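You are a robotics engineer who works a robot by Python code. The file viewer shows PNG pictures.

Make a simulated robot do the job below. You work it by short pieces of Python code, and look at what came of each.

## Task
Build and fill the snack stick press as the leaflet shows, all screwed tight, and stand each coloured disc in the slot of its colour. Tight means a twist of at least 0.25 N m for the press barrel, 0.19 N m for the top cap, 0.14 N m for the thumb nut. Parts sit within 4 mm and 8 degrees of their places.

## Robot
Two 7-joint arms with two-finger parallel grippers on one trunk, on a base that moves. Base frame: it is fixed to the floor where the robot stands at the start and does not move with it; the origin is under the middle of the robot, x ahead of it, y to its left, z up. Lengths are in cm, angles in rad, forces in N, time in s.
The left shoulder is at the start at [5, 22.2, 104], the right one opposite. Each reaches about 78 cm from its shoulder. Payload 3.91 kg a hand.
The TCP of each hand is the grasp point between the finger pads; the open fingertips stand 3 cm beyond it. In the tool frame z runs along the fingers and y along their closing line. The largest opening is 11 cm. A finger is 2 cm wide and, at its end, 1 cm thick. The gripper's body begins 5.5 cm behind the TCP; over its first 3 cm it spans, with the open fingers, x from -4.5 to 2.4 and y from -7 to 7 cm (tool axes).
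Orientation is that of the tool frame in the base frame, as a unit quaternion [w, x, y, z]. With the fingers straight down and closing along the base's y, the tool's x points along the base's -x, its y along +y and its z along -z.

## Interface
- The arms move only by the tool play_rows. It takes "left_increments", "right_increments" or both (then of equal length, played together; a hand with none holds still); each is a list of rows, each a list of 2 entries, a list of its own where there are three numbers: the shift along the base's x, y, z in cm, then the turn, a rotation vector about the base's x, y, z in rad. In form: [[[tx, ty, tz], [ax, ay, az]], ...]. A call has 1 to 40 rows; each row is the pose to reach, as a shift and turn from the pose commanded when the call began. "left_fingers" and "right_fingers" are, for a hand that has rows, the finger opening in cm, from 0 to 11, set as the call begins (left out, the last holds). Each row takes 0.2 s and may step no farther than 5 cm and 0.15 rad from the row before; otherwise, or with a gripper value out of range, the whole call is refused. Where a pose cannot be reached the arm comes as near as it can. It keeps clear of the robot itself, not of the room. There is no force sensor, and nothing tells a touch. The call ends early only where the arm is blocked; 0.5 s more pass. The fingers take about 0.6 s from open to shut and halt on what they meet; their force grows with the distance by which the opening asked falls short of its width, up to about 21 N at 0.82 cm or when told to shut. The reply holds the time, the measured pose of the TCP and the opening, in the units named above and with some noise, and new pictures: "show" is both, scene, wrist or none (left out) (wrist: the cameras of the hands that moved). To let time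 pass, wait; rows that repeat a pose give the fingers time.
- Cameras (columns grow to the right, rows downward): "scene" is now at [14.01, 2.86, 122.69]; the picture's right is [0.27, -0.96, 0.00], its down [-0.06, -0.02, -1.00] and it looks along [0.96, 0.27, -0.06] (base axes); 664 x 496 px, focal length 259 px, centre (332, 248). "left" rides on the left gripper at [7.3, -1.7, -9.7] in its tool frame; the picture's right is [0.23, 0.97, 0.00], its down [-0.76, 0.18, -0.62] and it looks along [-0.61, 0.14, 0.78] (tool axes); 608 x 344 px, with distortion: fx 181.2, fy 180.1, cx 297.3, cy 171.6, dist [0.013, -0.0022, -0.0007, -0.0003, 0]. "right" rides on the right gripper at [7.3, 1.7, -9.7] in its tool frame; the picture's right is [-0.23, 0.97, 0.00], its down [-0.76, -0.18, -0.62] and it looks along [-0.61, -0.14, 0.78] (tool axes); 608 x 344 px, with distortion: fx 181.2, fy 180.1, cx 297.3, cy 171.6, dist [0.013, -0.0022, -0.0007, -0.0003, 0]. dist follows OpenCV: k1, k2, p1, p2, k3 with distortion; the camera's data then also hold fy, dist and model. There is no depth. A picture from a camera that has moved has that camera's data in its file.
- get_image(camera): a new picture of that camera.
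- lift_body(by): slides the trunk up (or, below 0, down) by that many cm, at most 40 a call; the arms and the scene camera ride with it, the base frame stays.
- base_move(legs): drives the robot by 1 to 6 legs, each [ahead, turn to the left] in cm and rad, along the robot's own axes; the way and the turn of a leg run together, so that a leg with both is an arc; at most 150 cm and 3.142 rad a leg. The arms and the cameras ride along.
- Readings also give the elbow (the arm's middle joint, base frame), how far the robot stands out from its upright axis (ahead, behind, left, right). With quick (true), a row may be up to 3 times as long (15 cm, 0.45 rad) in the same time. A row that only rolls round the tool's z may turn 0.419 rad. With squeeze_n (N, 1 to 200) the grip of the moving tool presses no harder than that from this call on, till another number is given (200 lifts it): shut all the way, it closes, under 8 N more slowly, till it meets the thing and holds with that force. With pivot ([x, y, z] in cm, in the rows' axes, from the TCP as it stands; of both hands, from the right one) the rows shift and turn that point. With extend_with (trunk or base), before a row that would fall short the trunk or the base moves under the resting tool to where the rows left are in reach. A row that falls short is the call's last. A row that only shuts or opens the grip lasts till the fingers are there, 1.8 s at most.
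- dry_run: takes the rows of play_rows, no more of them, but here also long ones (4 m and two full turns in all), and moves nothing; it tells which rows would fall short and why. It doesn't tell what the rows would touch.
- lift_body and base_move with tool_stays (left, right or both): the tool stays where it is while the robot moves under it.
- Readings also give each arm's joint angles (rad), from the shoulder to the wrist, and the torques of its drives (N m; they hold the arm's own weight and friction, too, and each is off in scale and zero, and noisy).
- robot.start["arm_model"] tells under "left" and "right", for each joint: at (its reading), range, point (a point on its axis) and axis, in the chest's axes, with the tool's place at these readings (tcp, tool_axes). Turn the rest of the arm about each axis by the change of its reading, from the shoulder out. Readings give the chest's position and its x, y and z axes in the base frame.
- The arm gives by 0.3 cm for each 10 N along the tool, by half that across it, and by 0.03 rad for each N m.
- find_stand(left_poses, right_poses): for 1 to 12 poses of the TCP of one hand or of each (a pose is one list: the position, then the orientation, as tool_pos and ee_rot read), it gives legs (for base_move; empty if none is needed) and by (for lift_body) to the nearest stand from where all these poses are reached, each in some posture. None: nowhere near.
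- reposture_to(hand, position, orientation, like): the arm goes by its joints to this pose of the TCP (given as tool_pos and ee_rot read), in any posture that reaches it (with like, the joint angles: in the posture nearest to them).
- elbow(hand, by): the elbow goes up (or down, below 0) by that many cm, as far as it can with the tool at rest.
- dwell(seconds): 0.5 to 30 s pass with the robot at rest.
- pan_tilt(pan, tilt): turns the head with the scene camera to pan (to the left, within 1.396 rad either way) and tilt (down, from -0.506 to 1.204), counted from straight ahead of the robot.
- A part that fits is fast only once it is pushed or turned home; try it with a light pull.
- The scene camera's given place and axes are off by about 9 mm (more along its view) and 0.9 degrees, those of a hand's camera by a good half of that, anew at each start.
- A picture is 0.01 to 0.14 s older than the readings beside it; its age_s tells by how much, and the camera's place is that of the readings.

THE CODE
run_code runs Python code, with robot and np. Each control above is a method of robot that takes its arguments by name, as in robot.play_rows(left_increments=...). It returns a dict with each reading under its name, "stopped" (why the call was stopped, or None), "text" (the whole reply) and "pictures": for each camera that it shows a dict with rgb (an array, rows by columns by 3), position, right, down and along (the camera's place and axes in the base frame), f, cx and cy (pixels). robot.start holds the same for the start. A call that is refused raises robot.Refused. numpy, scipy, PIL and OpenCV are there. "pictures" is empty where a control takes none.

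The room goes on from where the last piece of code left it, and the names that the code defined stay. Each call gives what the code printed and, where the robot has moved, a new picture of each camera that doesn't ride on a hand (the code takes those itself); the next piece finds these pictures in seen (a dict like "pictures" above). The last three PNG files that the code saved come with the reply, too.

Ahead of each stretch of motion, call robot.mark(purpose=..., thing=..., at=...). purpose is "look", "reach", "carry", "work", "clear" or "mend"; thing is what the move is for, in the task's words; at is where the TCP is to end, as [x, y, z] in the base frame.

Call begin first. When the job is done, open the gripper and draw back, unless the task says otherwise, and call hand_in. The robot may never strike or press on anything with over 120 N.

Request:
begin()

```text
The code runs in /workdir/runs/start0.
time_s: 0.0
left_tool_pos: [26.94, 21.09, 123.58]
left_ee_rot: [0.001, 0.0, 1.0, 0.0]
left_gripper_width: 10.99
left_joint angles: [-0.086, 2.515, 0.927, 1.56, -0.48, 2.009, -2.354]
left_joint torques: [4.57, 2.9, 2.51, -4.01, 0.04, 0.04, 0.03]
left_elbow: [8.01, 38.53, 128.71]
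right_tool_pos: [33.05, -8.59, 121.84]
right_ee_rot: [0.001, 0.001, 1.0, 0.001]
right_gripper_width: 10.99
right_joint angles: [2.531, 0.372, -1.634, 1.344, -0.712, 2.011, -1.995]
right_joint torques: [8.36, 0.52, 3.07, -3.94, 0.0, 0.0, -0.01]
right_elbow: [21.58, -31.04, 127.03]
trunk travel left (down, up): [-28.2, 20.1]
robot x, y, heading: [-0.35, 0.13, -0.004]
stands out: [37.6, 29.3, 45.9, 37.6]
chest position: [-0.13, 0.02, 103.91]
chest axes: [[1.0, 0.0, 0.0], [0.0, 1.0, 0.0], [0.0, 0.0, 1.0]]
head pan, tilt: [0.278, 0.059]
at 0 s; pictures: scene
```

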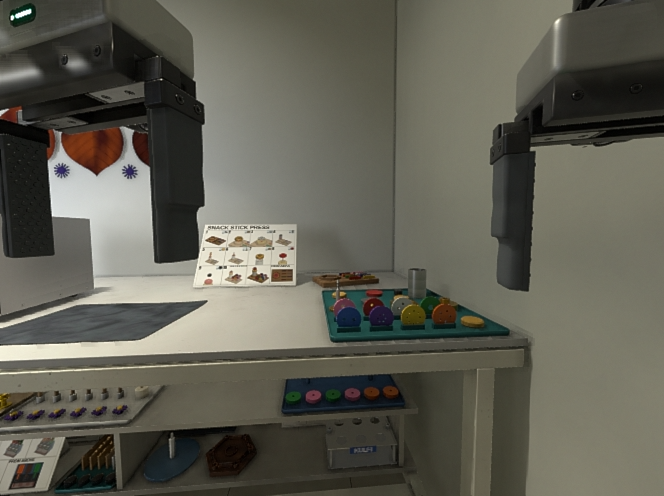

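```python
print(robot.start.keys())
for k,v in robot.start.items():
    if k not in ('pictures','text'): print(k, v)
print([m for m in dir(robot) if not m.startswith('_')])
from PIL import Image
import cv2
p=robot.start['pictures']['scene']
print({k:v for k,v in p.items() if k!='rgb'})
Image.fromarray(p['rgb']).resize((1328,992),Image.LANCZOS).save('s.png')
```

```text
dict_keys(['stopped', 'text', 'time_s', 'left_tool_pos', 'left_ee_rot', 'left_gripper_width', 'left_joint angles', 'left_joint torques', 'left_elbow', 'right_tool_pos', 'right_ee_rot', 'right_gripper_width', 'right_joint angles', 'right_joint torques', 'right_elbow', 'trunk travel left (down, up)', 'robot x, y, heading', 'stands out', 'chest position', 'chest axes', 'head pan, tilt', 'pictures', 'arm_model'])
stopped None
time_s 0.0
left_tool_pos [26.94, 21.09, 123.58]
left_ee_rot [0.001, 0.0, 1.0, 0.0]
left_gripper_width 10.99
left_joint angles [-0.086, 2.515, 0.927, 1.56, -0.48, 2.009, -2.354]
left_joint torques [4.57, 2.9, 2.51, -4.01, 0.04, 0.04, 0.03]
left_elbow [8.01, 38.53, 128.71]
right_tool_pos [33.05, -8.59, 121.84]
right_ee_rot [0.001, 0.001, 1.0, 0.001]
right_gripper_width 10.99
right_joint angles [2.531, 0.372, -1.634, 1.344, -0.712, 2.011, -1.995]
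right_joint torques [8.36, 0.52, 3.07, -3.94, 0.0, 0.0, -0.01]
right_elbow [21.58, -31.04, 127.03]
trunk travel left (down, up) [-28.2, 20.1]
robot x, y, heading [-0.35, 0.13, -0.004]
stands out [37.6, 29.3, 45.9, 37.6]
chest position [-0.13, 0.02, 103.91]
chest axes [[1.0, 0.0, 0.0], [0.0, 1.0, 0.0], [0.0, 0.0, 1.0]]
head pan, tilt [0.278, 0.059]
arm_model {'left': {'at': [-0.08482, 2.51467, 0.92677, 1.5605, -0.48031, 2.0094, -2.35375], 'range': [[-1.15192, 2.96706], [-0.40143, 2.56563], [-2.56563, 2.56563], [0.03491, 2.51327], [-2.86234, 2.86234], [-2.00713, 2.00713], [-3.00197, 3.00197]], 'point': [[5.0, 15.78, 0.0], [5.0, 22.22, 0.0], [5.61, 27.46, 7.2], [8.32, 38.39, 24.85], [14.33, 33.66, 30.37], [26.84, 21.09, 38.69], [26.84, 21.09, 33.19]], 'axis': [[0.0, -1.0, 0.0], [0.9964, 0.0, -0.0847], [-0.0686, -0.5866, -0.807], [0.767, 0.4863, -0.4187], [-0.6387, 0.6416, -0.4248], [0.7089, 0.7054, -0.0005], [0.0003, 0.0004, 1.0]], 'slides': [False, False, False, False, False, False, False], 'tcp': [26.83, 21.09, 19.69], 'tool_axes': [[-1.0, 0.0, 0.0003], [0.0, 1.0, -0.0004], [-0.0003, -0.0004, -1.0]]}, 'right': {'at': [2.5316, 0.37245, -1.63293, 1.3439, -0.71175, 2.00992, -1.99421], 'range': [[-1.15192, 2.96706], [-0.40143, 2.56563], [-2.56563, 2.56563], [0.03491, 2.51327], [-2.86234, 2.86234], [-2.00713, 2.00713], [-3.00197, 3.00197]], 'point': [[5.0, -15.78, 0.0], [5.0, -22.22, 0.0], [9.76, -25.47, 6.82], [21.4, -31.19, 23.24], [25.75, -24.73, 28.55], [33.05, -8.59, 36.92], [33.05, -8.58, 31.42]], 'axis': [[0.0, -1.0, 0.0], [0.8196, 0.0, -0.5729], [0.5336, -0.3639, 0.7634], [-0.8051, 0.0578, 0.5903], [0.3723, 0.8239, 0.4272], [-0.9112, 0.4119, -0.0003], [0.0012, 0.0019, -1.0]], 'slides': [False, False, False, False, False, False, False], 'tcp': [33.07, -8.56, 17.92], 'tool_axes':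 [[-1.0, 0.0012, -0.0011], [0.0012, 1.0, 0.0019], [0.0012, 0.0019, -1.0]]}}
['Refused', 'start']
{'position': array([ 14.01,   2.86, 122.69]), 'right': array([ 0.2744, -0.9616,  0.    ]), 'down': array([-0.0576, -0.0164, -0.9982]), 'along': array([ 0.9599,  0.2739, -0.0599]), 'f': 259.4, 'cx': 332.0, 'cy': 248.0, 'age_s': 0.033}
at 0 s; pictures: s.png
```

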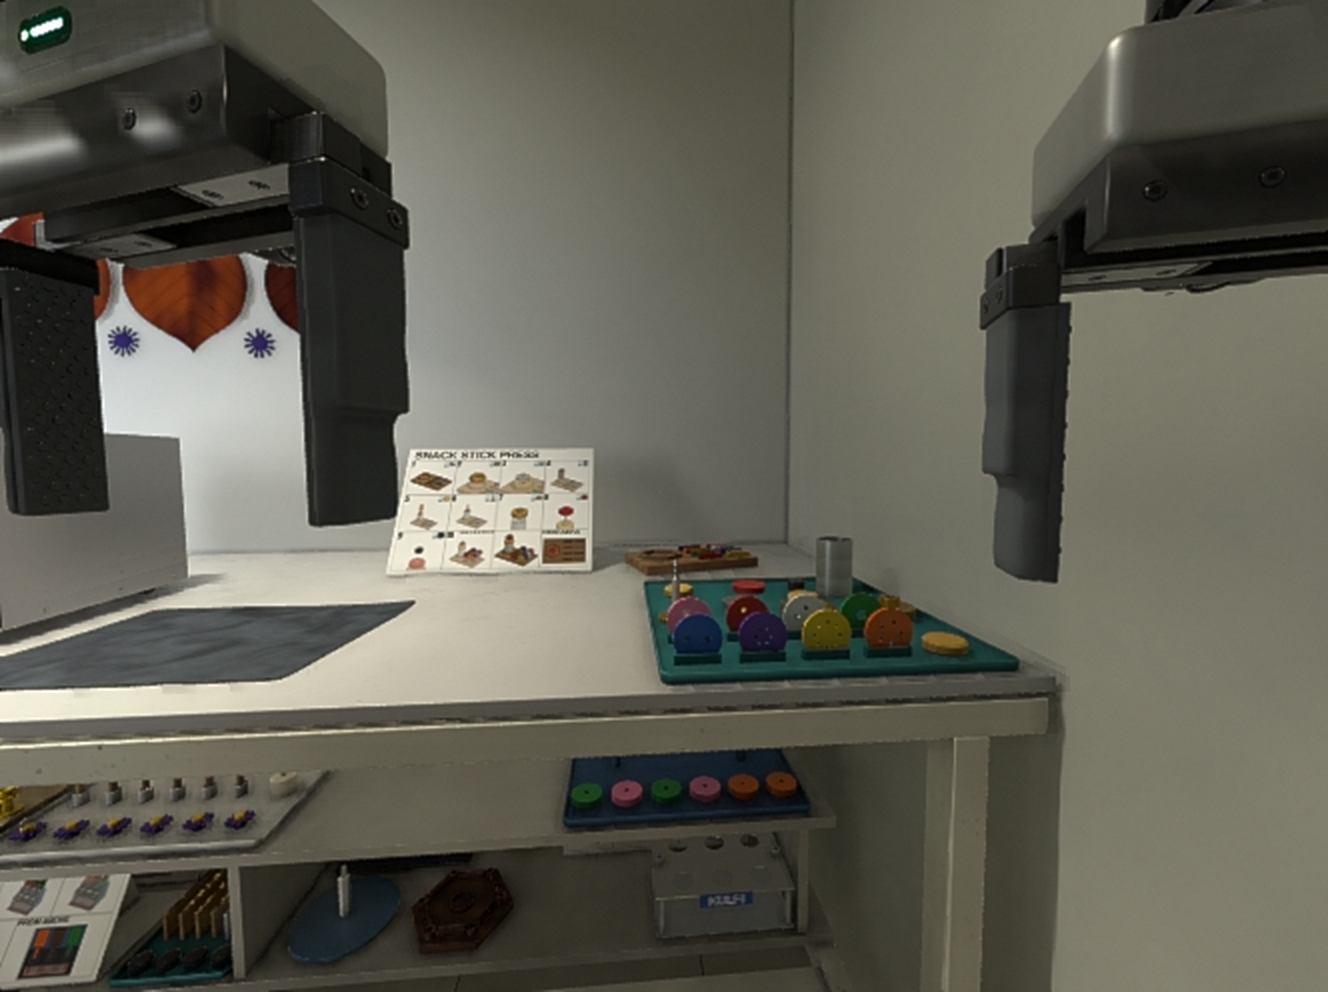

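```python
import numpy as np, cv2
from PIL import Image
from scipy.spatial.transform import Rotation as Rot
def save(img,name,scale=2,crop=None):
    if isinstance(img,dict): img=img['rgb']
    if crop is not None:
        x0,y0,x1,y1=crop; img=img[y0:y1,x0:x1]
    Image.fromarray(img).resize((int(img.shape[1]*scale),int(img.shape[0]*scale)),Image.BICUBIC).save(name)
r=robot.get_image(camera='left'); print(r.keys()); print(r['text'])
L=r['pictures']['left']; print({k:v for k,v in L.items() if k!='rgb'})
R=robot.get_image(camera='right')['pictures']['right']
save(np.vstack([L['rgb'],R['rgb']]),'a.png',1.7)
S0=robot.start['pictures']['scene']
save(S0,'b.png',8,(185,215,305,295))
save(S0,'c.png',6,(300,255,530,350))
```

```text
dict_keys(['stopped', 'text', 'taken', 'pictures'])
taken
{'position': array([ 19.5 ,  19.31, 133.39]), 'right': array([-2.274e-01,  9.738e-01, -8.000e-04]), 'down': array([0.7616, 0.1783, 0.623 ]), 'along': array([ 0.6069,  0.141 , -0.7822]), 'f': 181.2, 'cx': 297.3, 'cy': 171.6, 'fy': 180.1, 'dist': array([ 0.013 , -0.0022, -0.0007, -0.0003,  0.    ]), 'model': 'radial', 'age_s': 0.017}
at 0 s; pictures: a.png, b.png, c.png
```

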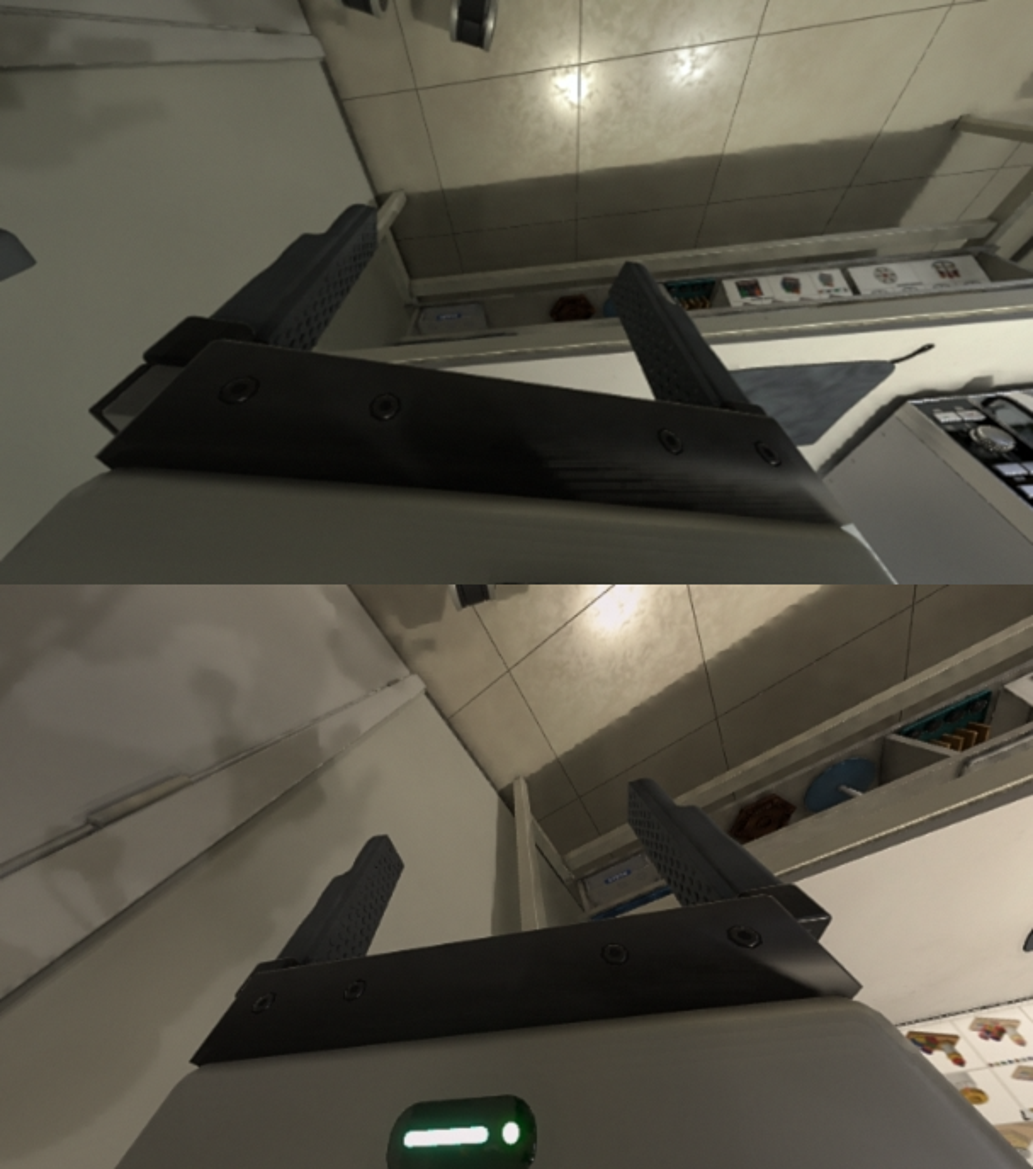

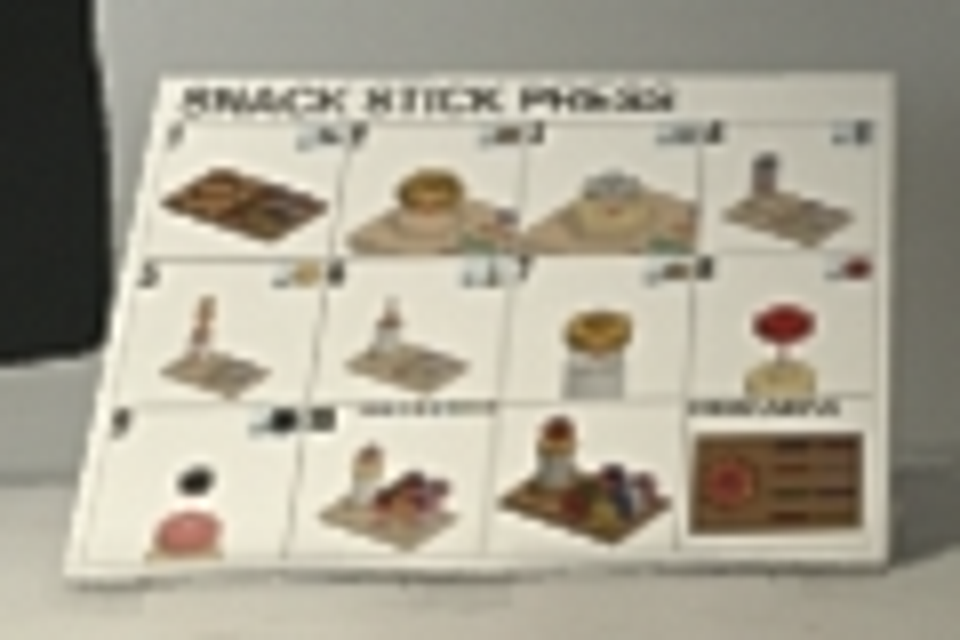

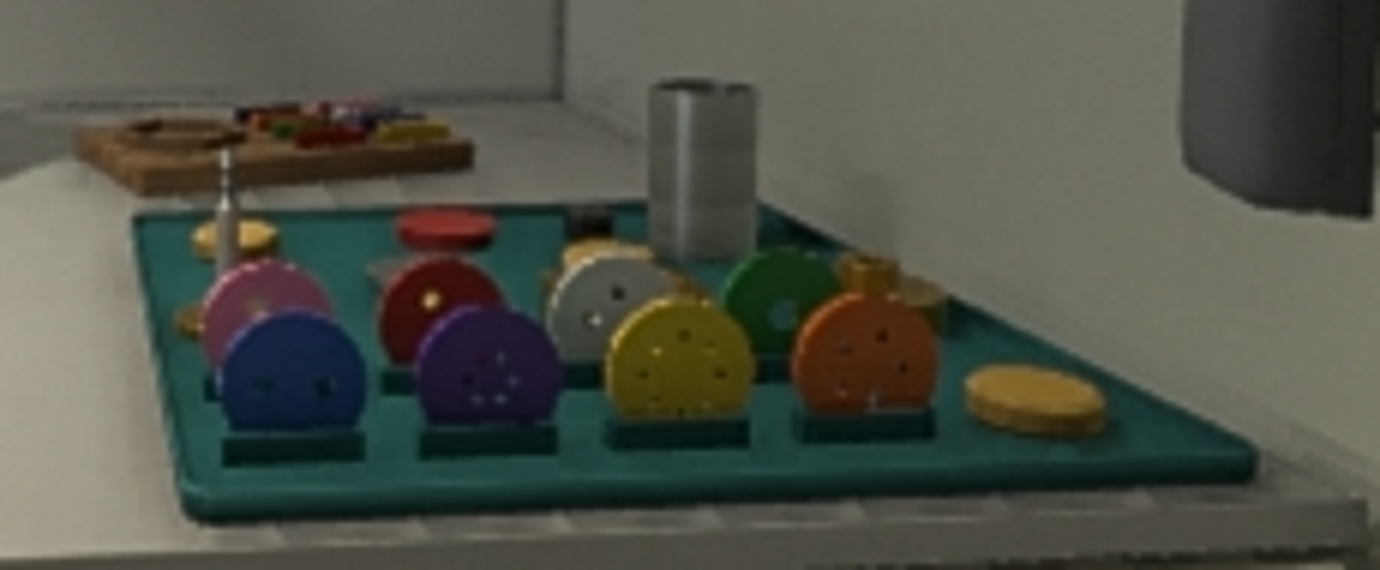

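```python
def ray(p,u,v):
    if 'dist' in p and p.get('dist') is not None:
        K=np.array([[p['f'],0,p['cx']],[0,p['fy'],p['cy']],[0,0,1]])
        x,y=cv2.undistortPoints(np.array([[[u,v]]],float),K,np.array(p['dist'])).ravel()
    else:
        x=(u-p['cx'])/p['f']; y=(v-p['cy'])/p['f']
    d=np.array(p['along'])+x*np.array(p['right'])+y*np.array(p['down'])
    return np.array(p['position'],float), d/np.linalg.norm(d)
def onz(p,u,v,z):
    o,d=ray(p,u,v); return o+d*(z-o[2])/d[2]
def proj(p,P):
    P=np.atleast_2d(np.array(P,float))-p['position']
    c=np.stack([P@p['right'],P@p['down'],P@p['along']],1)
    x=c[:,0]/c[:,2]; y=c[:,1]/c[:,2]
    if 'dist' in p and p.get('dist') is not None:
        k1,k2,p1,p2,k3=p['dist']; r2=x*x+y*y; f=1+k1*r2+k2*r2**2+k3*r2**3
        x,y=x*f+2*p1*x*y+p2*(r2+2*x*x), y*f+p1*(r2+2*y*y)+2*p2*x*y
        return np.stack([x*p['f']+p['cx'],y*p['fy']+p['cy']],1)
    return np.stack([x*p['f']+p['cx'],y*p['f']+p['cy']],1)
def tri(obs):
    A=np.zeros((3,3));b=np.zeros(3);rs=[]
    for p,u,v in obs:
        o,d=ray(p,u,v);M=np.eye(3)-np.outer(d,d);A+=M;b+=M@o;rs.append((o,M))
    X=np.linalg.solve(A,b)
    return X,[round(float(np.linalg.norm(M@(X-o))),2) for o,M in rs]
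np.set_printoptions(precision=2,suppress=True,linewidth=150)
def grid(img,name,crop,scale,step=10):
    if isinstance(img,dict): img=img['rgb']
    x0,y0,x1,y1=crop
    im=cv2.resize(np.ascontiguousarray(img[y0:y1,x0:x1]),None,fx=scale,fy=scale,interpolation=cv2.INTER_CUBIC)
    for x in range((x0//step+1)*step,x1,step):
        X=int((x-x0+.5)*scale); cv2.line(im,(X,0),(X,8),(255,255,0),1); cv2.putText(im,str(x),(X-12,20),0,0.4,(255,255,0),1)
    for y in range((y0//step+1)*step,y1,step):
        Y=int((y-y0+.5)*scale); cv2.line(im,(0,Y),(8,Y),(255,255,0),1); cv2.putText(im,str(y),(10,Y+4),0,0.4,(255,255,0),1)
    if name: Image.fromarray(im).save(name)
    return im
print('leg foot L',onz(L,400/1.7,195/1.7,0),'R',onz(R,520/1.7,(780-585)/1.7,0))
print('blue plate', tri([(S0,172,458),(R,840/1.7,(783-585)/1.7)]))
print('kulfi', tri([(S0,363,450),(R,618/1.7,(877-585)/1.7),(L,452/1.7,320/1.7)]))
print('hex', tri([(S0,231,454),(R,762/1.7,(816-585)/1.7),(L,572/1.7,307/1.7)]))
print('cloth corner', tri([(S0,207,301),(R,1024/1.7,(945-585)/1.7)]))
for z in (90,95,100,105):
    print(z,onz(S0,528,340,z),onz(S0,0,365,z),onz(S0,394,272,z),onz(S0,340,283,z),onz(S0,245,287,z), 'L edge',onz(L,400/1.7,362/1.7,z),onz(L,900/1.7,333/1.7,z))
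```

```text
leg foot L [ 80.16 -14.4    0.  ] R [ 76.74 -12.04   0.  ]
blue plate (array([85.31, 84.59, 39.42]), [0.12, 0.12])
kulfi (array([107.13,  17.68,  41.73]), [1.11, 1.25, 2.17])
hex (array([90.78, 62.9 , 42.06]), [0.35, 0.6, 0.9])
cloth corner (array([83.64, 65.16, 99.85]), [0.45, 0.45])
90 [104.58 -33.35  90.  ] [51.35 98.81 90.  ] [233.04  12.    90.  ] [175.39  43.52  90.  ] [147.78  95.33  90.  ] L edge [77.82  9.08 90.  ] [ 45.65 105.83  90.  ]
95 [ 90.73 -27.81  95.  ] [45.64 84.13 95.  ] [199.54  10.6   95.  ] [150.71  37.3   95.  ] [127.32  81.18  95.  ] L edge [71.1  10.26 95.  ] [42.64 95.86 95.  ]
100 [ 76.87 -22.27 100.  ] [ 39.93  69.46 100.  ] [166.04   9.2  100.  ] [126.02  31.08 100.  ] [106.86  67.04 100.  ] L edge [ 64.38  11.44 100.  ] [ 39.62  85.89 100.  ]
105 [ 63.02 -16.73 105.  ] [ 34.22  54.78 105.  ] [132.54   7.8  105.  ] [101.34  24.86 105.  ] [ 86.4  52.9 105. ] L edge [ 57.66  12.62 105.  ] [ 36.61  75.92 105.  ]
at 0 s; pictures: none, as the robot has not moved
```

```python
c0=onz(S0,528,340,100); c1=onz(S0,0,365,100)
b=(c1-c0)/np.linalg.norm(c1-c0); a=np.array([b[1],-b[0],0]); print(a,b,np.arctan2(a[1],a[0]))
def bc(P): return np.array([(P-c0)@a,(P-c0)@b,P[2]])
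for n,(u,v) in dict(tFL=(331,342),tFR=(510,335),tBL=(322,291),tBR=(428,289),bFL=(323,287),bFR=(379,284),bBL=(313,281),lL=(193,288),lR=(296,286),cloth1=(207,301),cloth2=(140,340),mw=(94,290),corner=(394,272)).items():
    P=onz(S0,u,v,100); print(n,P,bc(P))
print('robot',bc(np.array([0,0,0.])))
robot.mark(purpose='look',thing='bench and wall beside it',at=[33.05,-8.59,121.84])
r=robot.pan_tilt(pan=-0.25,tilt=0.6); print(r['text'])
S1=r['pictures']['scene']
```

```text
[0.93 0.37 0.  ] [-0.37  0.93  0.  ] 0.38288868804405646
tFL [ 64.49  17.48 100.  ] [  3.36  41.5  100.  ]
tFR [ 78.91 -19.64 100.  ] [  2.87   1.68 100.  ]
tBL [108.63  33.89 100.  ] [ 50.44  40.24 100.  ]
tBR [123.71  -5.96 100.  ] [ 49.54  -2.36 100.  ]
bFL [115.77  35.8  100.  ] [ 57.78  39.33 100.  ]
bFR [128.54  14.   100.  ] [ 61.48  14.34 100.  ]
bBL [127.22  44.41 100.  ] [ 71.62  43.05 100.  ]
lL [ 99.32  86.34 100.  ] [ 61.4   92.36 100.  ]
lR [114.55  47.44 100.  ] [ 60.99  50.58 100.  ]
cloth1 [ 84.17  65.97 100.  ] [ 39.74  79.13 100.  ]
cloth2 [ 54.38  56.57 100.  ] [  8.59  81.54 100.  ]
mw [ 85.59 121.01 100.  ] [ 61.61 129.65 100.  ]
corner [166.04   9.2  100.  ] [ 94.47  -4.12 100.  ]
robot [-62.99  49.38   0.  ]
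time_s: 1.4
left_tool_pos: [26.94, 21.09, 123.58]
left_ee_rot: [0.001, 0.0, 1.0, 0.0]
left_gripper_width: 10.99
left_joint angles: [-0.086, 2.515, 0.927, 1.56, -0.48, 2.009, -2.354]
left_joint torques: [4.65, 2.71, 2.52, -4.03, 0.04, 0.04, 0.03]
left_elbow: [8.01, 38.53, 128.71]
right_tool_pos: [33.05, -8.59, 121.84]
right_ee_rot: [0.001, 0.001, 1.0, 0.001]
right_gripper_width: 10.99
right_joint angles: [2.531, 0.372, -1.634, 1.344, -0.712, 2.011, -1.995]
right_joint torques: [8.28, 0.44, 3.15, -3.93, 0.0, -0.01, -0.02]
right_elbow: [21.58, -31.04, 127.03]
trunk travel left (down, up): [-28.2, 20.1]
robot x, y, heading: [-0.35, 0.13, -0.004]
stands out: [37.6, 29.3, 45.8, 37.6]
chest position: [-0.13, 0.02, 103.91]
chest axes: [[1.0, 0.0, 0.0], [0.0, 1.0, 0.0], [0.0, 0.0, 1.0]]
head pan, tilt: [-0.25, 0.602]
at 1 s; pictures: scene
```

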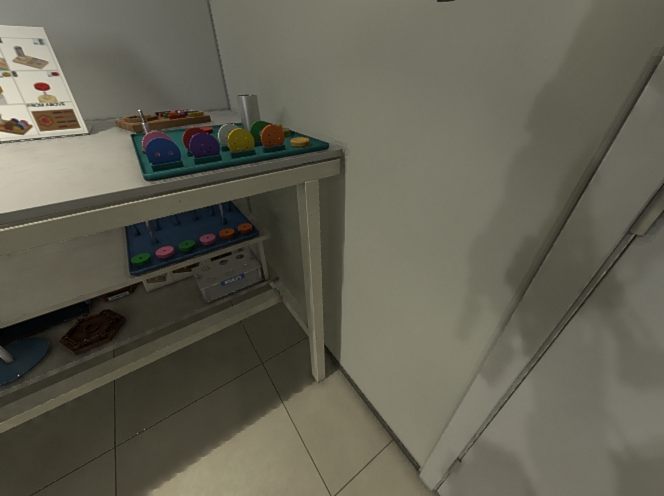

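```python
for n,(u,v) in dict(w1=(338,367),w2=(418,472),leg=(319,381),w3=(440,494)).items():
    P=onz(S1,u,v,0); print(n,P,bc(P))
print(tri([(S0,528,340),(S1,343,149)]))
o,d=ray(S1,343,149)
for z in (96,98,100,102): print(z, bc(onz(S1,343,149,z)), bc(onz(S1,318,178,z-7)))
save(S1,'a.png',5,(0,0,280,200))
print({k:v for k,v in S1.items() if k!='rgb'})
```

```text
w1 [ 80.71 -22.49   0.  ] [ 3.48 -1.63  0.  ]
w2 [ 35.87 -39.45   0.  ] [-44.45  -0.61   0.  ]
leg [ 76.32 -12.29  -0.  ] [ 3.22  9.47 -0.  ]
w3 [ 28.86 -43.64   0.  ] [-52.52  -1.88   0.  ]
(array([ 67.16, -18.41, 103.53]), [0.03, 0.03])
96 [ 16.85 -12.28  96.  ] [15.64 -1.53 89.  ]
98 [10.38 -7.12 98.  ] [10.87  1.57 91.  ]
100 [  3.9   -1.96 100.  ] [ 6.1   4.68 93.  ]
102 [ -2.57   3.21 102.  ] [ 1.32  7.79 95.  ]
{'position': array([ 13.58,  -2.44, 117.05]), 'right': array([-0.25, -0.97,  0.  ]), 'down': array([-0.55,  0.14, -0.82]), 'along': array([ 0.8 , -0.2 , -0.57]), 'f': 259.4, 'cx': 332.0, 'cy': 248.0, 'age_s': 0.029}
at 1 s; pictures: a.png
```

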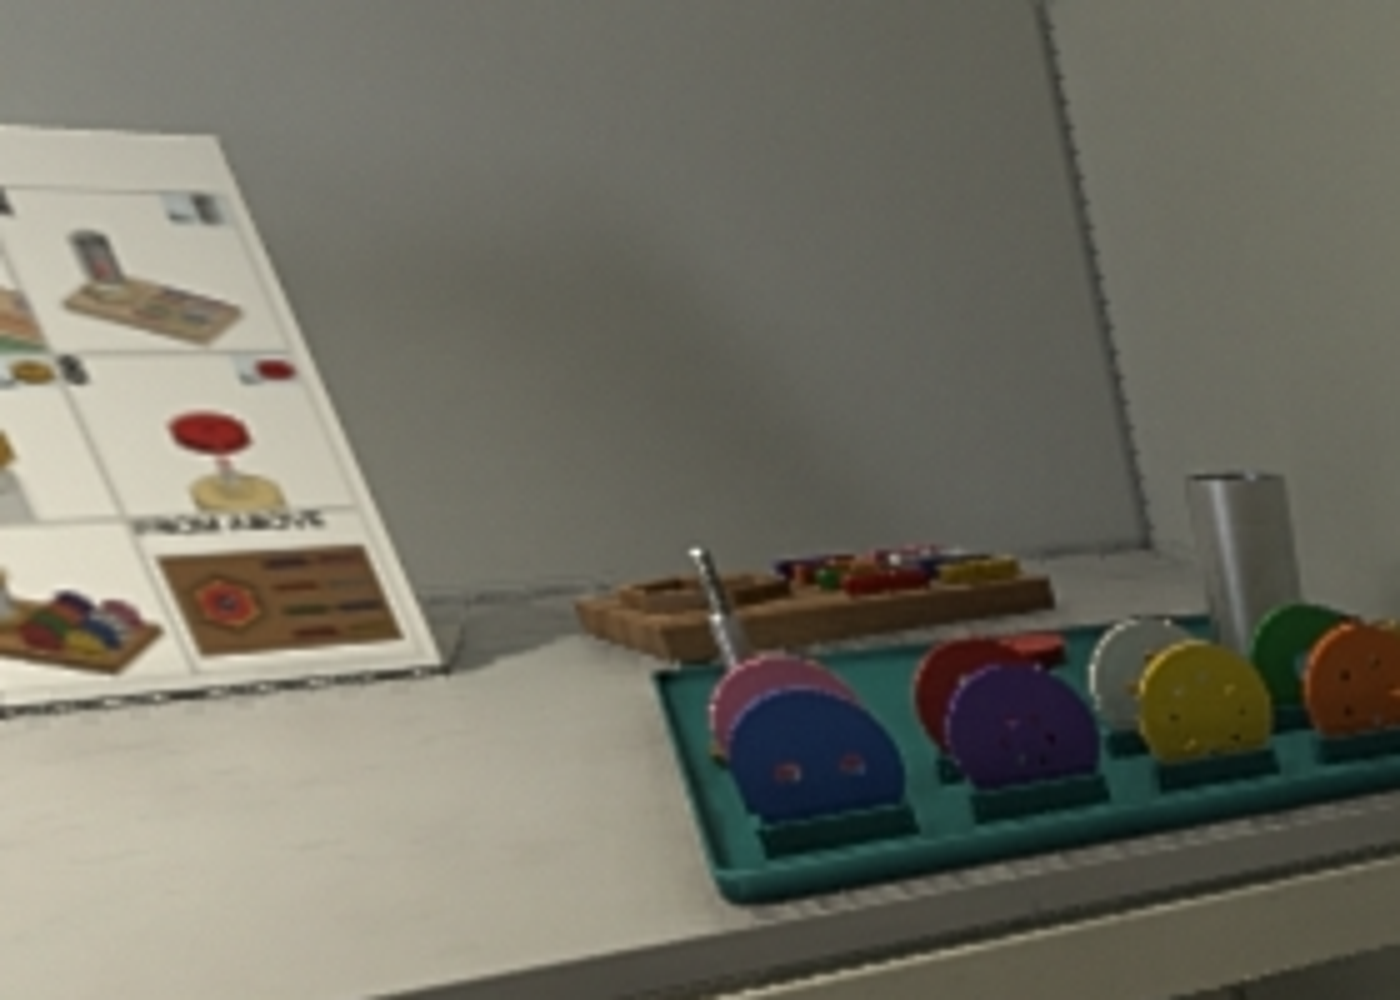

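```python
print('wheels',onz(L,470/1.7,50/1.7,0),onz(L,365/1.7,12/1.7,0), onz(R,475/1.7,20/1.7,0))
robot.mark(purpose='reach',thing='parts on the bench',at=[33.05,-8.59,141])
r=robot.lift_body(by=19); print(r['text'])
r=robot.pan_tilt(pan=0.25,tilt=0.55)
S2=r['pictures']['scene']
grid(S2,'a.png',(170,110,530,330),4,20)
grid(S0,'b.png',(170,200,540,360),4,20)
```

```text
wheels [23.37  7.82  0.  ] [ 21.73 -26.15   0.  ] [ 17.62 -14.6    0.  ]
time_s: 4.2
left_tool_pos: [26.82, 21.08, 142.59]
left_ee_rot: [0.001, 0.0, 1.0, 0.0]
left_gripper_width: 10.99
left_joint angles: [-0.084, 2.512, 0.927, 1.566, -0.482, 2.007, -2.353]
left_joint torques: [4.16, 3.36, 2.6, -4.25, 0.1, 0.13, -0.02]
left_elbow: [8.21, 38.67, 148.12]
right_tool_pos: [33.15, -8.57, 140.8]
right_ee_rot: [0.001, 0.001, 1.0, 0.001]
right_gripper_width: 10.99
right_joint angles: [2.531, 0.374, -1.632, 1.349, -0.712, 2.007, -1.991]
right_joint torques: [8.32, 0.07, 3.21, -4.22, 0.04, 0.09, -0.05]
right_elbow: [21.58, -31.21, 146.27]
trunk travel left (down, up): [-47.2, 1.1]
robot x, y, heading: [-0.35, 0.13, -0.004]
stands out: [37.6, 29.3, 45.9, 37.6]
chest position: [0.02, 0.14, 122.95]
chest axes: [[1.0, 0.0, 0.0], [0.0, 1.0, 0.0], [0.0, 0.0, 1.0]]
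head pan, tilt: [-0.25, 0.602]
at 6 s; pictures: scene, a.png, b.png
```

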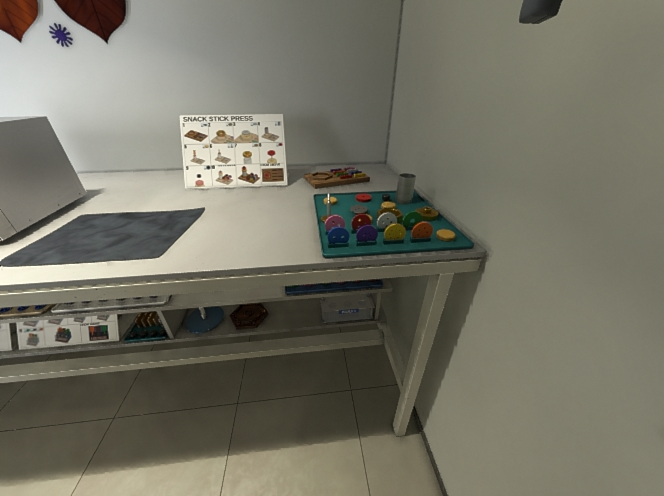

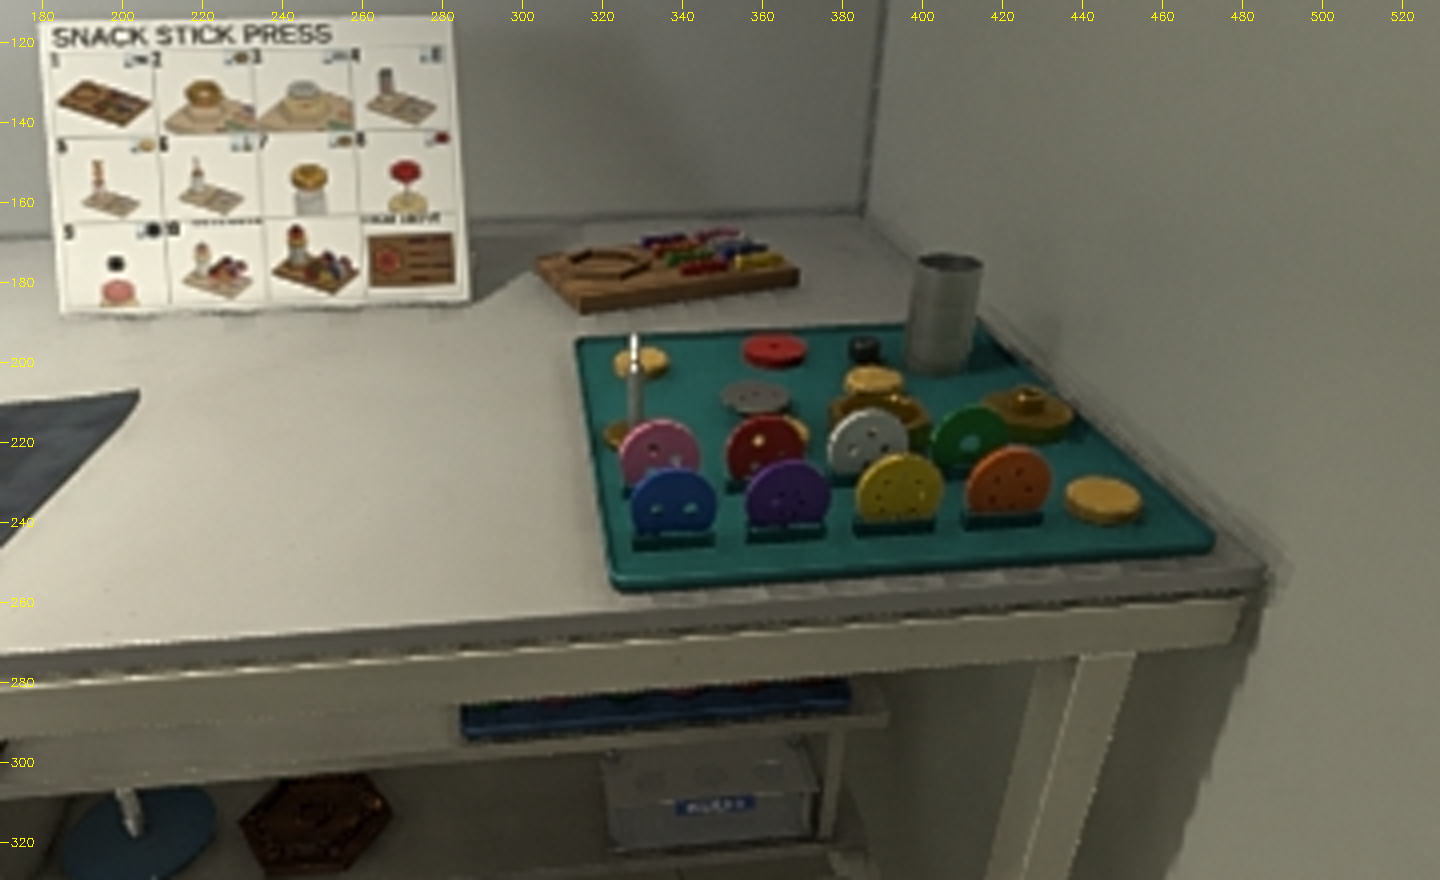

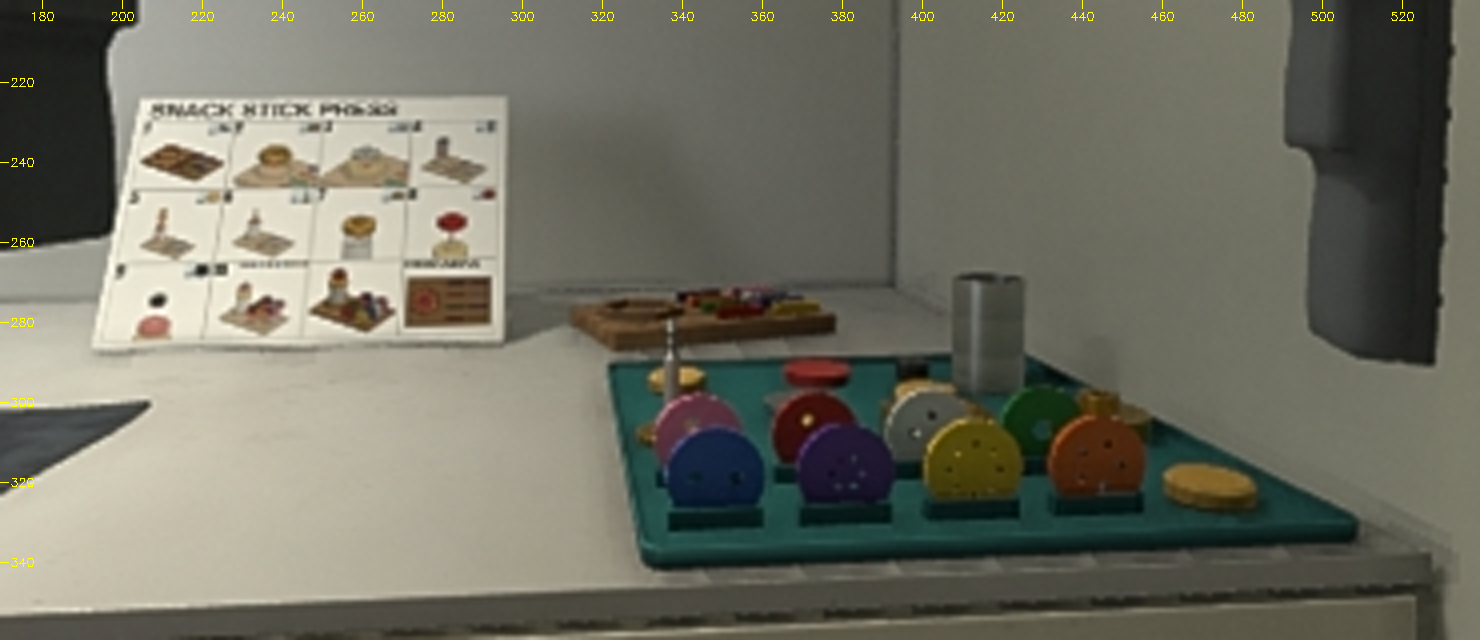

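```python
def g2(x,y): return (170+x/4-.5,110+y/4-.5)
def g0(x,y): return (170+x/4-.5,200+y/4-.5)
pts=dict(cloth=((139,391),(150,402)),trayFL=((617,590),(650,568)),trayFR=((1214,548),(1357,533)),trayBL=((575,340),(609,365)),boardFL=((582,314),(615,349)),boardFR=((799,285),(836,333)),boardBL=((533,258),(571,306)),leafL=((61,314),(94,349)),leafR=((469,299),(505,340)),corner=((1268,567),(1432,553)),back=((864,212),(893,285)),rod=((634,335),(670,322)),barrel=((950,260),(989,276)),leafTR=((455,17),(507,97)))
for k,(p2,p0) in pts.items():
    X,e=tri([(S2,*g2(*p2)),(S0,*g0(*p0))]); print(k,X,bc(X),e)
print('rail',tri([(S2,379,341),(S1,278,296)]), bc(onz(S2,399,436,0)))
```

```text
cloth [91.29 72.39 98.07] [48.74 82.42 98.07] [0.02, 0.02]
trayFL [70.31 19.04 97.52] [ 9.35 40.78 97.52] [0.11, 0.11]
trayFR [ 83.45 -20.68  98.97] [ 6.7  -0.98 98.97] [0.25, 0.25]
trayBL [111.15  35.    99.48] [53.2  40.32 99.48] [0.17, 0.17]
boardFL [120.09  37.16  99.15] [62.29 38.99 99.15] [0.08, 0.08]
boardFR [137.9   15.32  98.74] [70.65 12.07 98.74] [0.17, 0.17]
boardBL [131.51  46.64 101.57] [ 76.43  43.51 101.57] [0.26, 0.26]
leafL [108.54  95.49  98.11] [73.37 97.41 98.11] [0.12, 0.12]
leafR [123.18  51.68  98.74] [70.58 51.3  98.74] [0.27, 0.27]
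corner [ 82.21 -23.98  98.65] [ 4.32 -3.58 98.65] [0.29, 0.29]
back [171.58  10.28  99.9 ] [100.01  -5.18  99.9 ] [0.12, 0.12]
rod [ 91.2   23.38 107.94] [ 30.35  36.99 107.94] [0.1, 0.1]
barrel [113.89  -0.95 109.44] [ 42.3    5.95 109.44] [0.17, 0.17]
leafTR [134.41  55.7  127.03] [ 82.5   50.83 127.03] [0.11, 0.11]
rail (array([96.05,  0.64, 37.73]), [0.43, 0.43]) [2.66 8.33 0.  ]
at 6 s; pictures: none, as the robot has not moved
```

```python
robot.mark(purpose='look',thing='room between base and bench',at=[33.15,-8.57,140.8])
r=robot.pan_tilt(pan=0.0,tilt=1.2)
S3=r['pictures']['scene']; print({k:v for k,v in S3.items() if k!='rgb'})
grid(S3,'a.png',(0,0,664,496),2,40)
```

```text
{'position': array([ 10.07,  -0.01, 131.16]), 'right': array([-0., -1.,  0.]), 'down': array([-0.93,  0.  , -0.36]), 'along': array([ 0.36, -0.  , -0.93]), 'f': 259.4, 'cx': 332.0, 'cy': 248.0, 'age_s': 0.024}
at 7 s; pictures: scene, a.png
```

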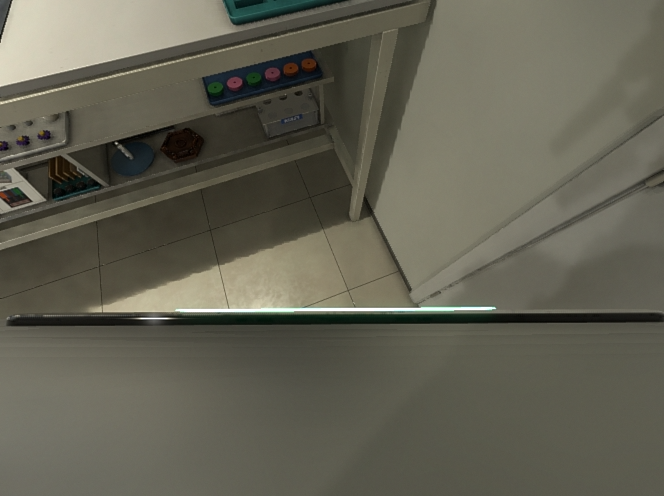

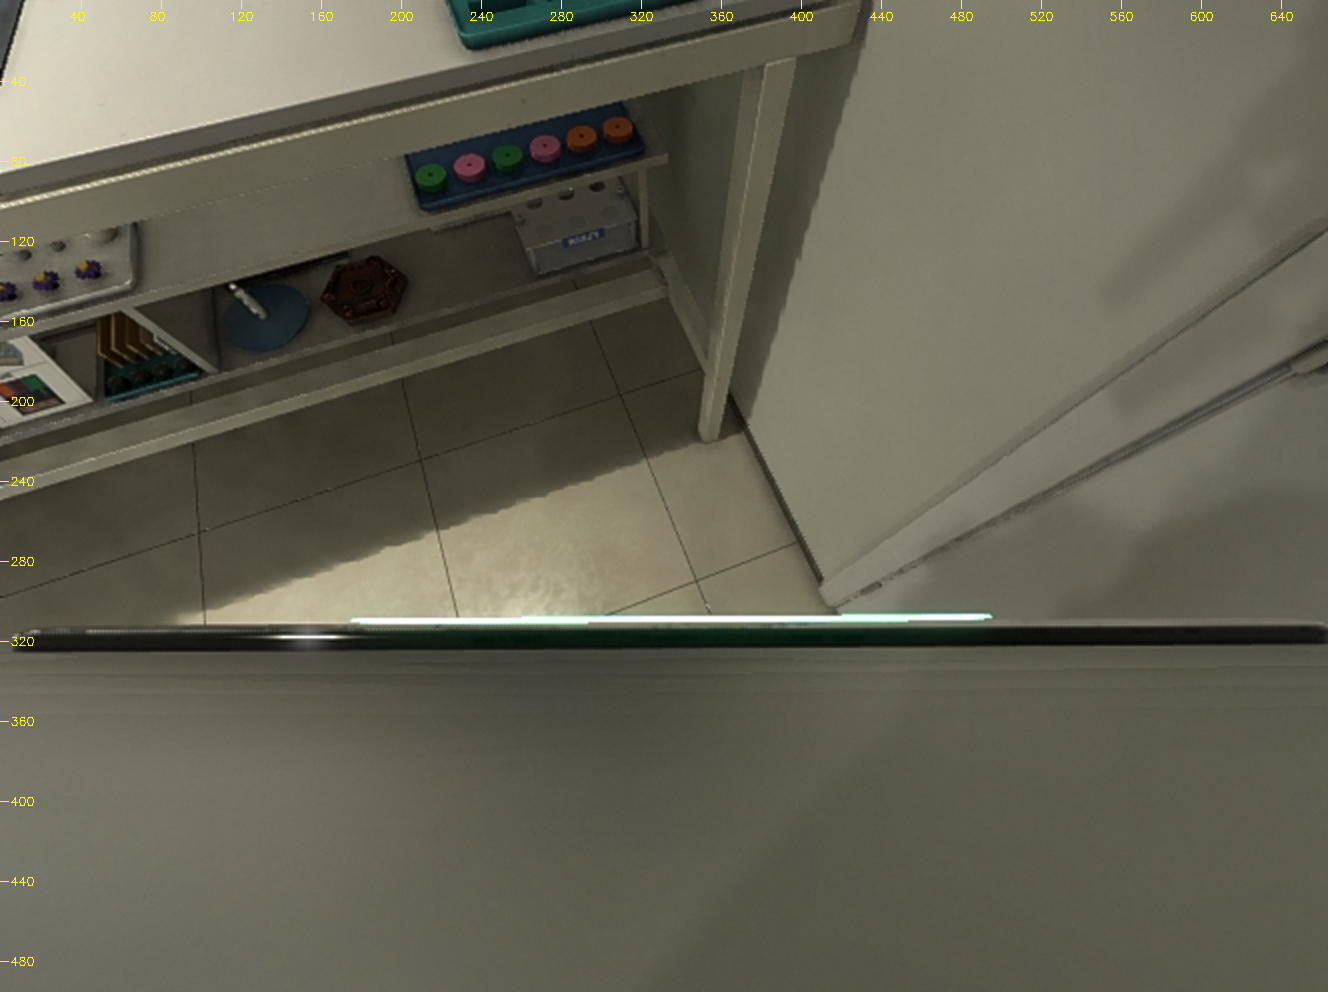

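```python
for z in (96,97,98,99):
    print(z,[bc(onz(S3,u,v,z)) for u,v in ((0,86),(240,28.5))], [bc(onz(S2,u,v,z)) for u,v in ((170,273),(486,251.5))], [bc(onz(S0,u,v,z)) for u,v in ((170,354),(528,338))])
X,e=tri([(S3,333,145),(S2,384,341),(S1,281,297)]);print('rail',bc(X),e)
X,e=tri([(S3,333,79),(S2,391,289),(S1,271,237),(S0,417,410)]);print('shelf',bc(X),e)
X,e=tri([(S3,234,23),(S2,323.5,257),(S0,332,341.5),(S1,146.5,179.5)]);print('trayFL',X,bc(X),e)
print(bc(onz(S3,354,220,0)),bc(onz(S3,372,210,0)),bc(onz(S3,410,291,0)))
print(onz(S3,0,297,0),onz(S3,349,184,0))
```

```text
96 [array([14.07, 87.21, 96.  ]), array([14.1 , 39.84, 96.  ])] [array([ 9.53, 80.82, 96.  ]), array([ 8.21, -6.66, 96.  ])] [array([10.06, 76.42, 96.  ]), array([ 9.74, -9.3 , 96.  ])]
97 [array([12.14, 86.03, 97.  ]), array([12.17, 40.01, 97.  ])] [array([ 8.08, 79.98, 97.  ]), array([ 6.79, -5.34, 97.  ])] [array([ 7.85, 75.31, 97.  ]), array([ 7.55, -7.19, 97.  ])]
98 [array([10.21, 84.84, 98.  ]), array([10.25, 40.17, 98.  ])] [array([ 6.63, 79.13, 98.  ]), array([ 5.37, -4.03, 98.  ])] [array([ 5.64, 74.2 , 98.  ]), array([ 5.35, -5.09, 98.  ])]
99 [array([ 8.29, 83.66, 99.  ]), array([ 8.32, 40.34, 99.  ])] [array([ 5.18, 78.29, 99.  ]), array([ 3.95, -2.72, 99.  ])] [array([ 3.43, 73.09, 99.  ]), array([ 3.15, -2.99, 99.  ])]
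rail [29.46 11.16 33.76] [0.74, 0.46, 0.44]
shelf [32.04 10.14 63.59] [1.12, 0.1, 0.47, 0.95]
trayFL [ 65.3   17.87 100.94] [  4.26  41.56 100.94] [1.07, 0.11, 1.17, 0.56]
[5.02 8.49 0.  ] [ 7.05 -3.72  0.  ] [-42.82  -1.64   0.  ]
[ 34.85 167.82   0.  ] [102.6  -10.28   0.  ]
at 7 s; pictures: none, as the robot has not moved
```

```python
robot.mark(purpose='reach',thing='parts on the bench',at=[81,23,141])
r=robot.pan_tilt(pan=0.0,tilt=0.6)
r=robot.base_move(legs=[[0,0.387],[51,0]]); print(r['text'])
S4=r['pictures']['scene']
grid(S4,'a.png',(0,0,664,496),2,40)
```

```text
time_s: 12.7
left_tool_pos: [63.77, 48.79, 142.65]
left_ee_rot: [0.0, -0.193, 0.981, -0.001]
left_gripper_width: 10.99
left_joint angles: [-0.084, 2.515, 0.927, 1.562, -0.48, 2.009, -2.353]
left_joint torques: [4.81, 2.7, 2.44, -3.82, 0.0, -0.04, 0.05]
left_elbow: [40.11, 57.75, 147.7]
right_tool_pos: [80.87, 23.73, 140.85]
right_ee_rot: [0.001, -0.192, 0.981, 0.001]
right_gripper_width: 10.99
right_joint angles: [2.531, 0.374, -1.632, 1.346, -0.712, 2.009, -1.993]
right_joint torques: [8.49, 0.91, 3.11, -3.74, -0.07, -0.08, -0.01]
right_elbow: [78.89, -1.47, 146.37]
trunk travel left (down, up): [-47.2, 1.1]
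robot x, y, heading: [47.24, 18.88, 0.389]
stands out: [37.4, 29.3, 45.8, 37.6]
chest position: [47.06, 19.08, 122.82]
chest axes: [[0.9254, 0.379, 0.0009], [-0.379, 0.9254, 0.0], [-0.0009, -0.0004, 1.0]]
head pan, tilt: [0.0, 0.602]
at 13 s; pictures: scene, a.png
```

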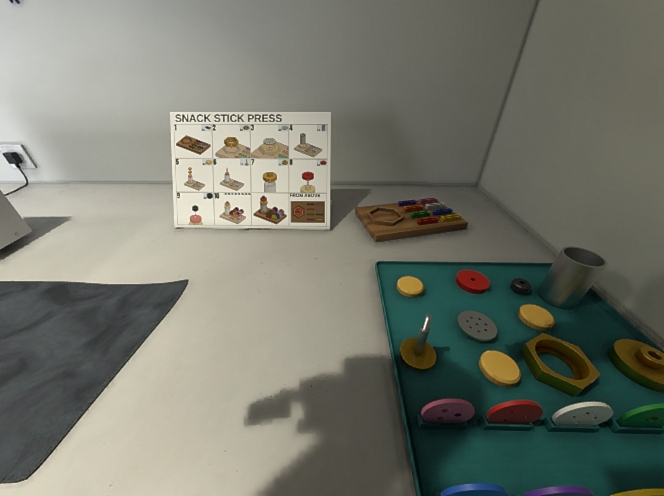

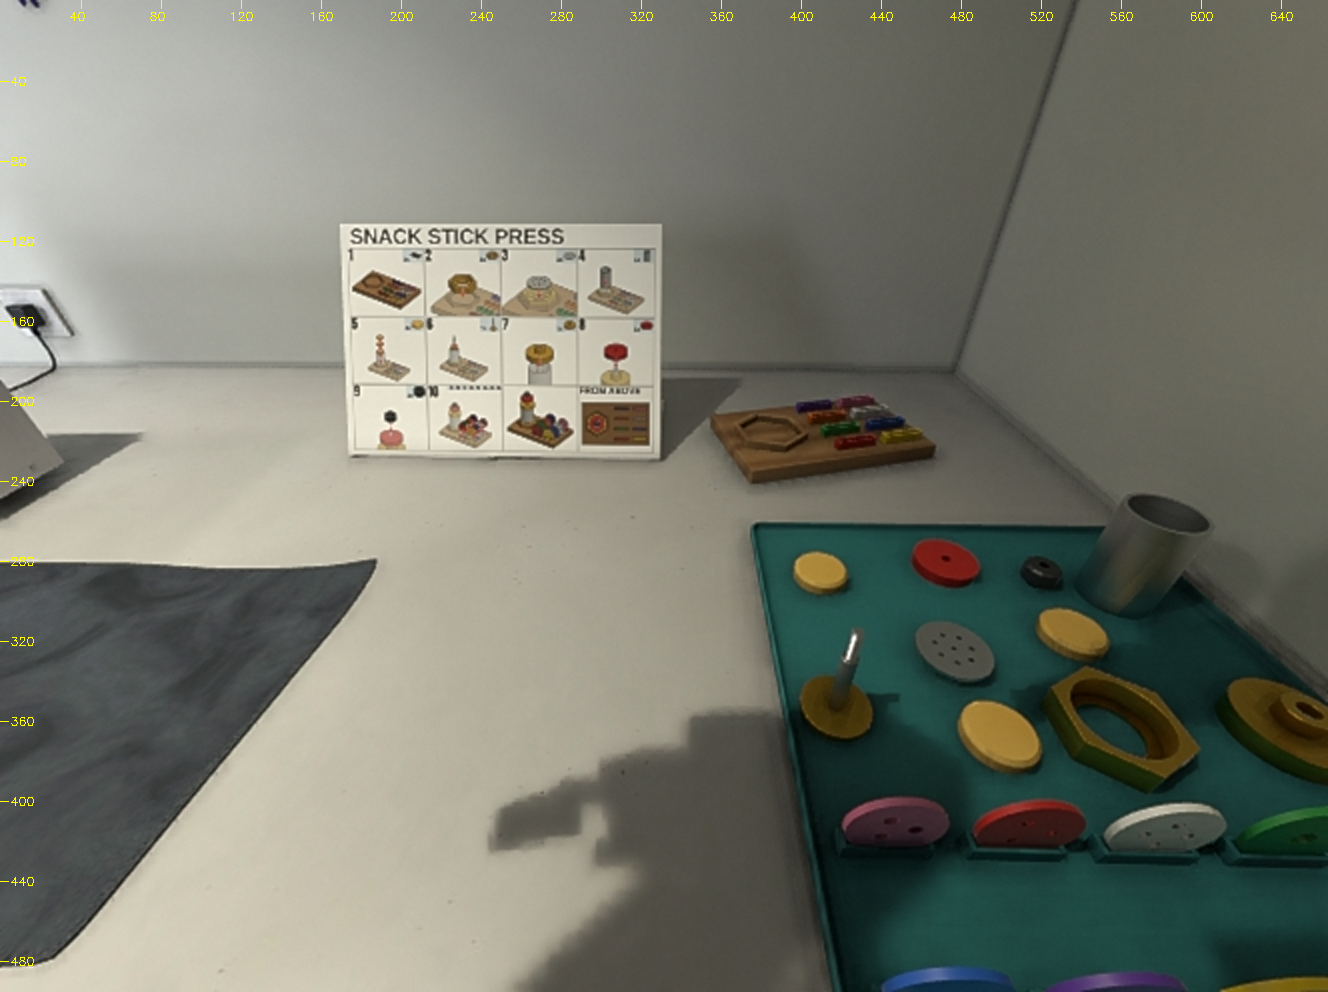

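```python
TH=0.389; O=np.array([47.24,18.88,0.])
RW=Rot.from_euler('z',TH).as_matrix()
def W(P): return (np.array(P,float)-O)@RW
def B(P): return np.array(P,float)@RW.T+O
def avg(cam,n=6):
    ps=[robot.get_image(camera=cam)['pictures'][cam] for i in range(n)]
    p=dict(ps[-1]); p['rgb']=np.clip(np.mean([q['rgb'].astype(float) for q in ps],0)+.5,0,255).astype(np.uint8)
    for k in ('position','right','down','along'): p[k]=np.mean([q[k] for q in ps],0)
    return p
S4=avg('scene')
robot.mark(purpose='look',thing='leaflet and tray',at=[80.87,23.73,140.85])
r=robot.pan_tilt(pan=-0.38,tilt=0.72)
S5=avg('scene')
save(S4,'a.png',8,(165,106,336,236))
grid(S5,'b.png',(0,0,664,496),2,40)
```

```text
at 14 s; pictures: scene, a.png, b.png
```

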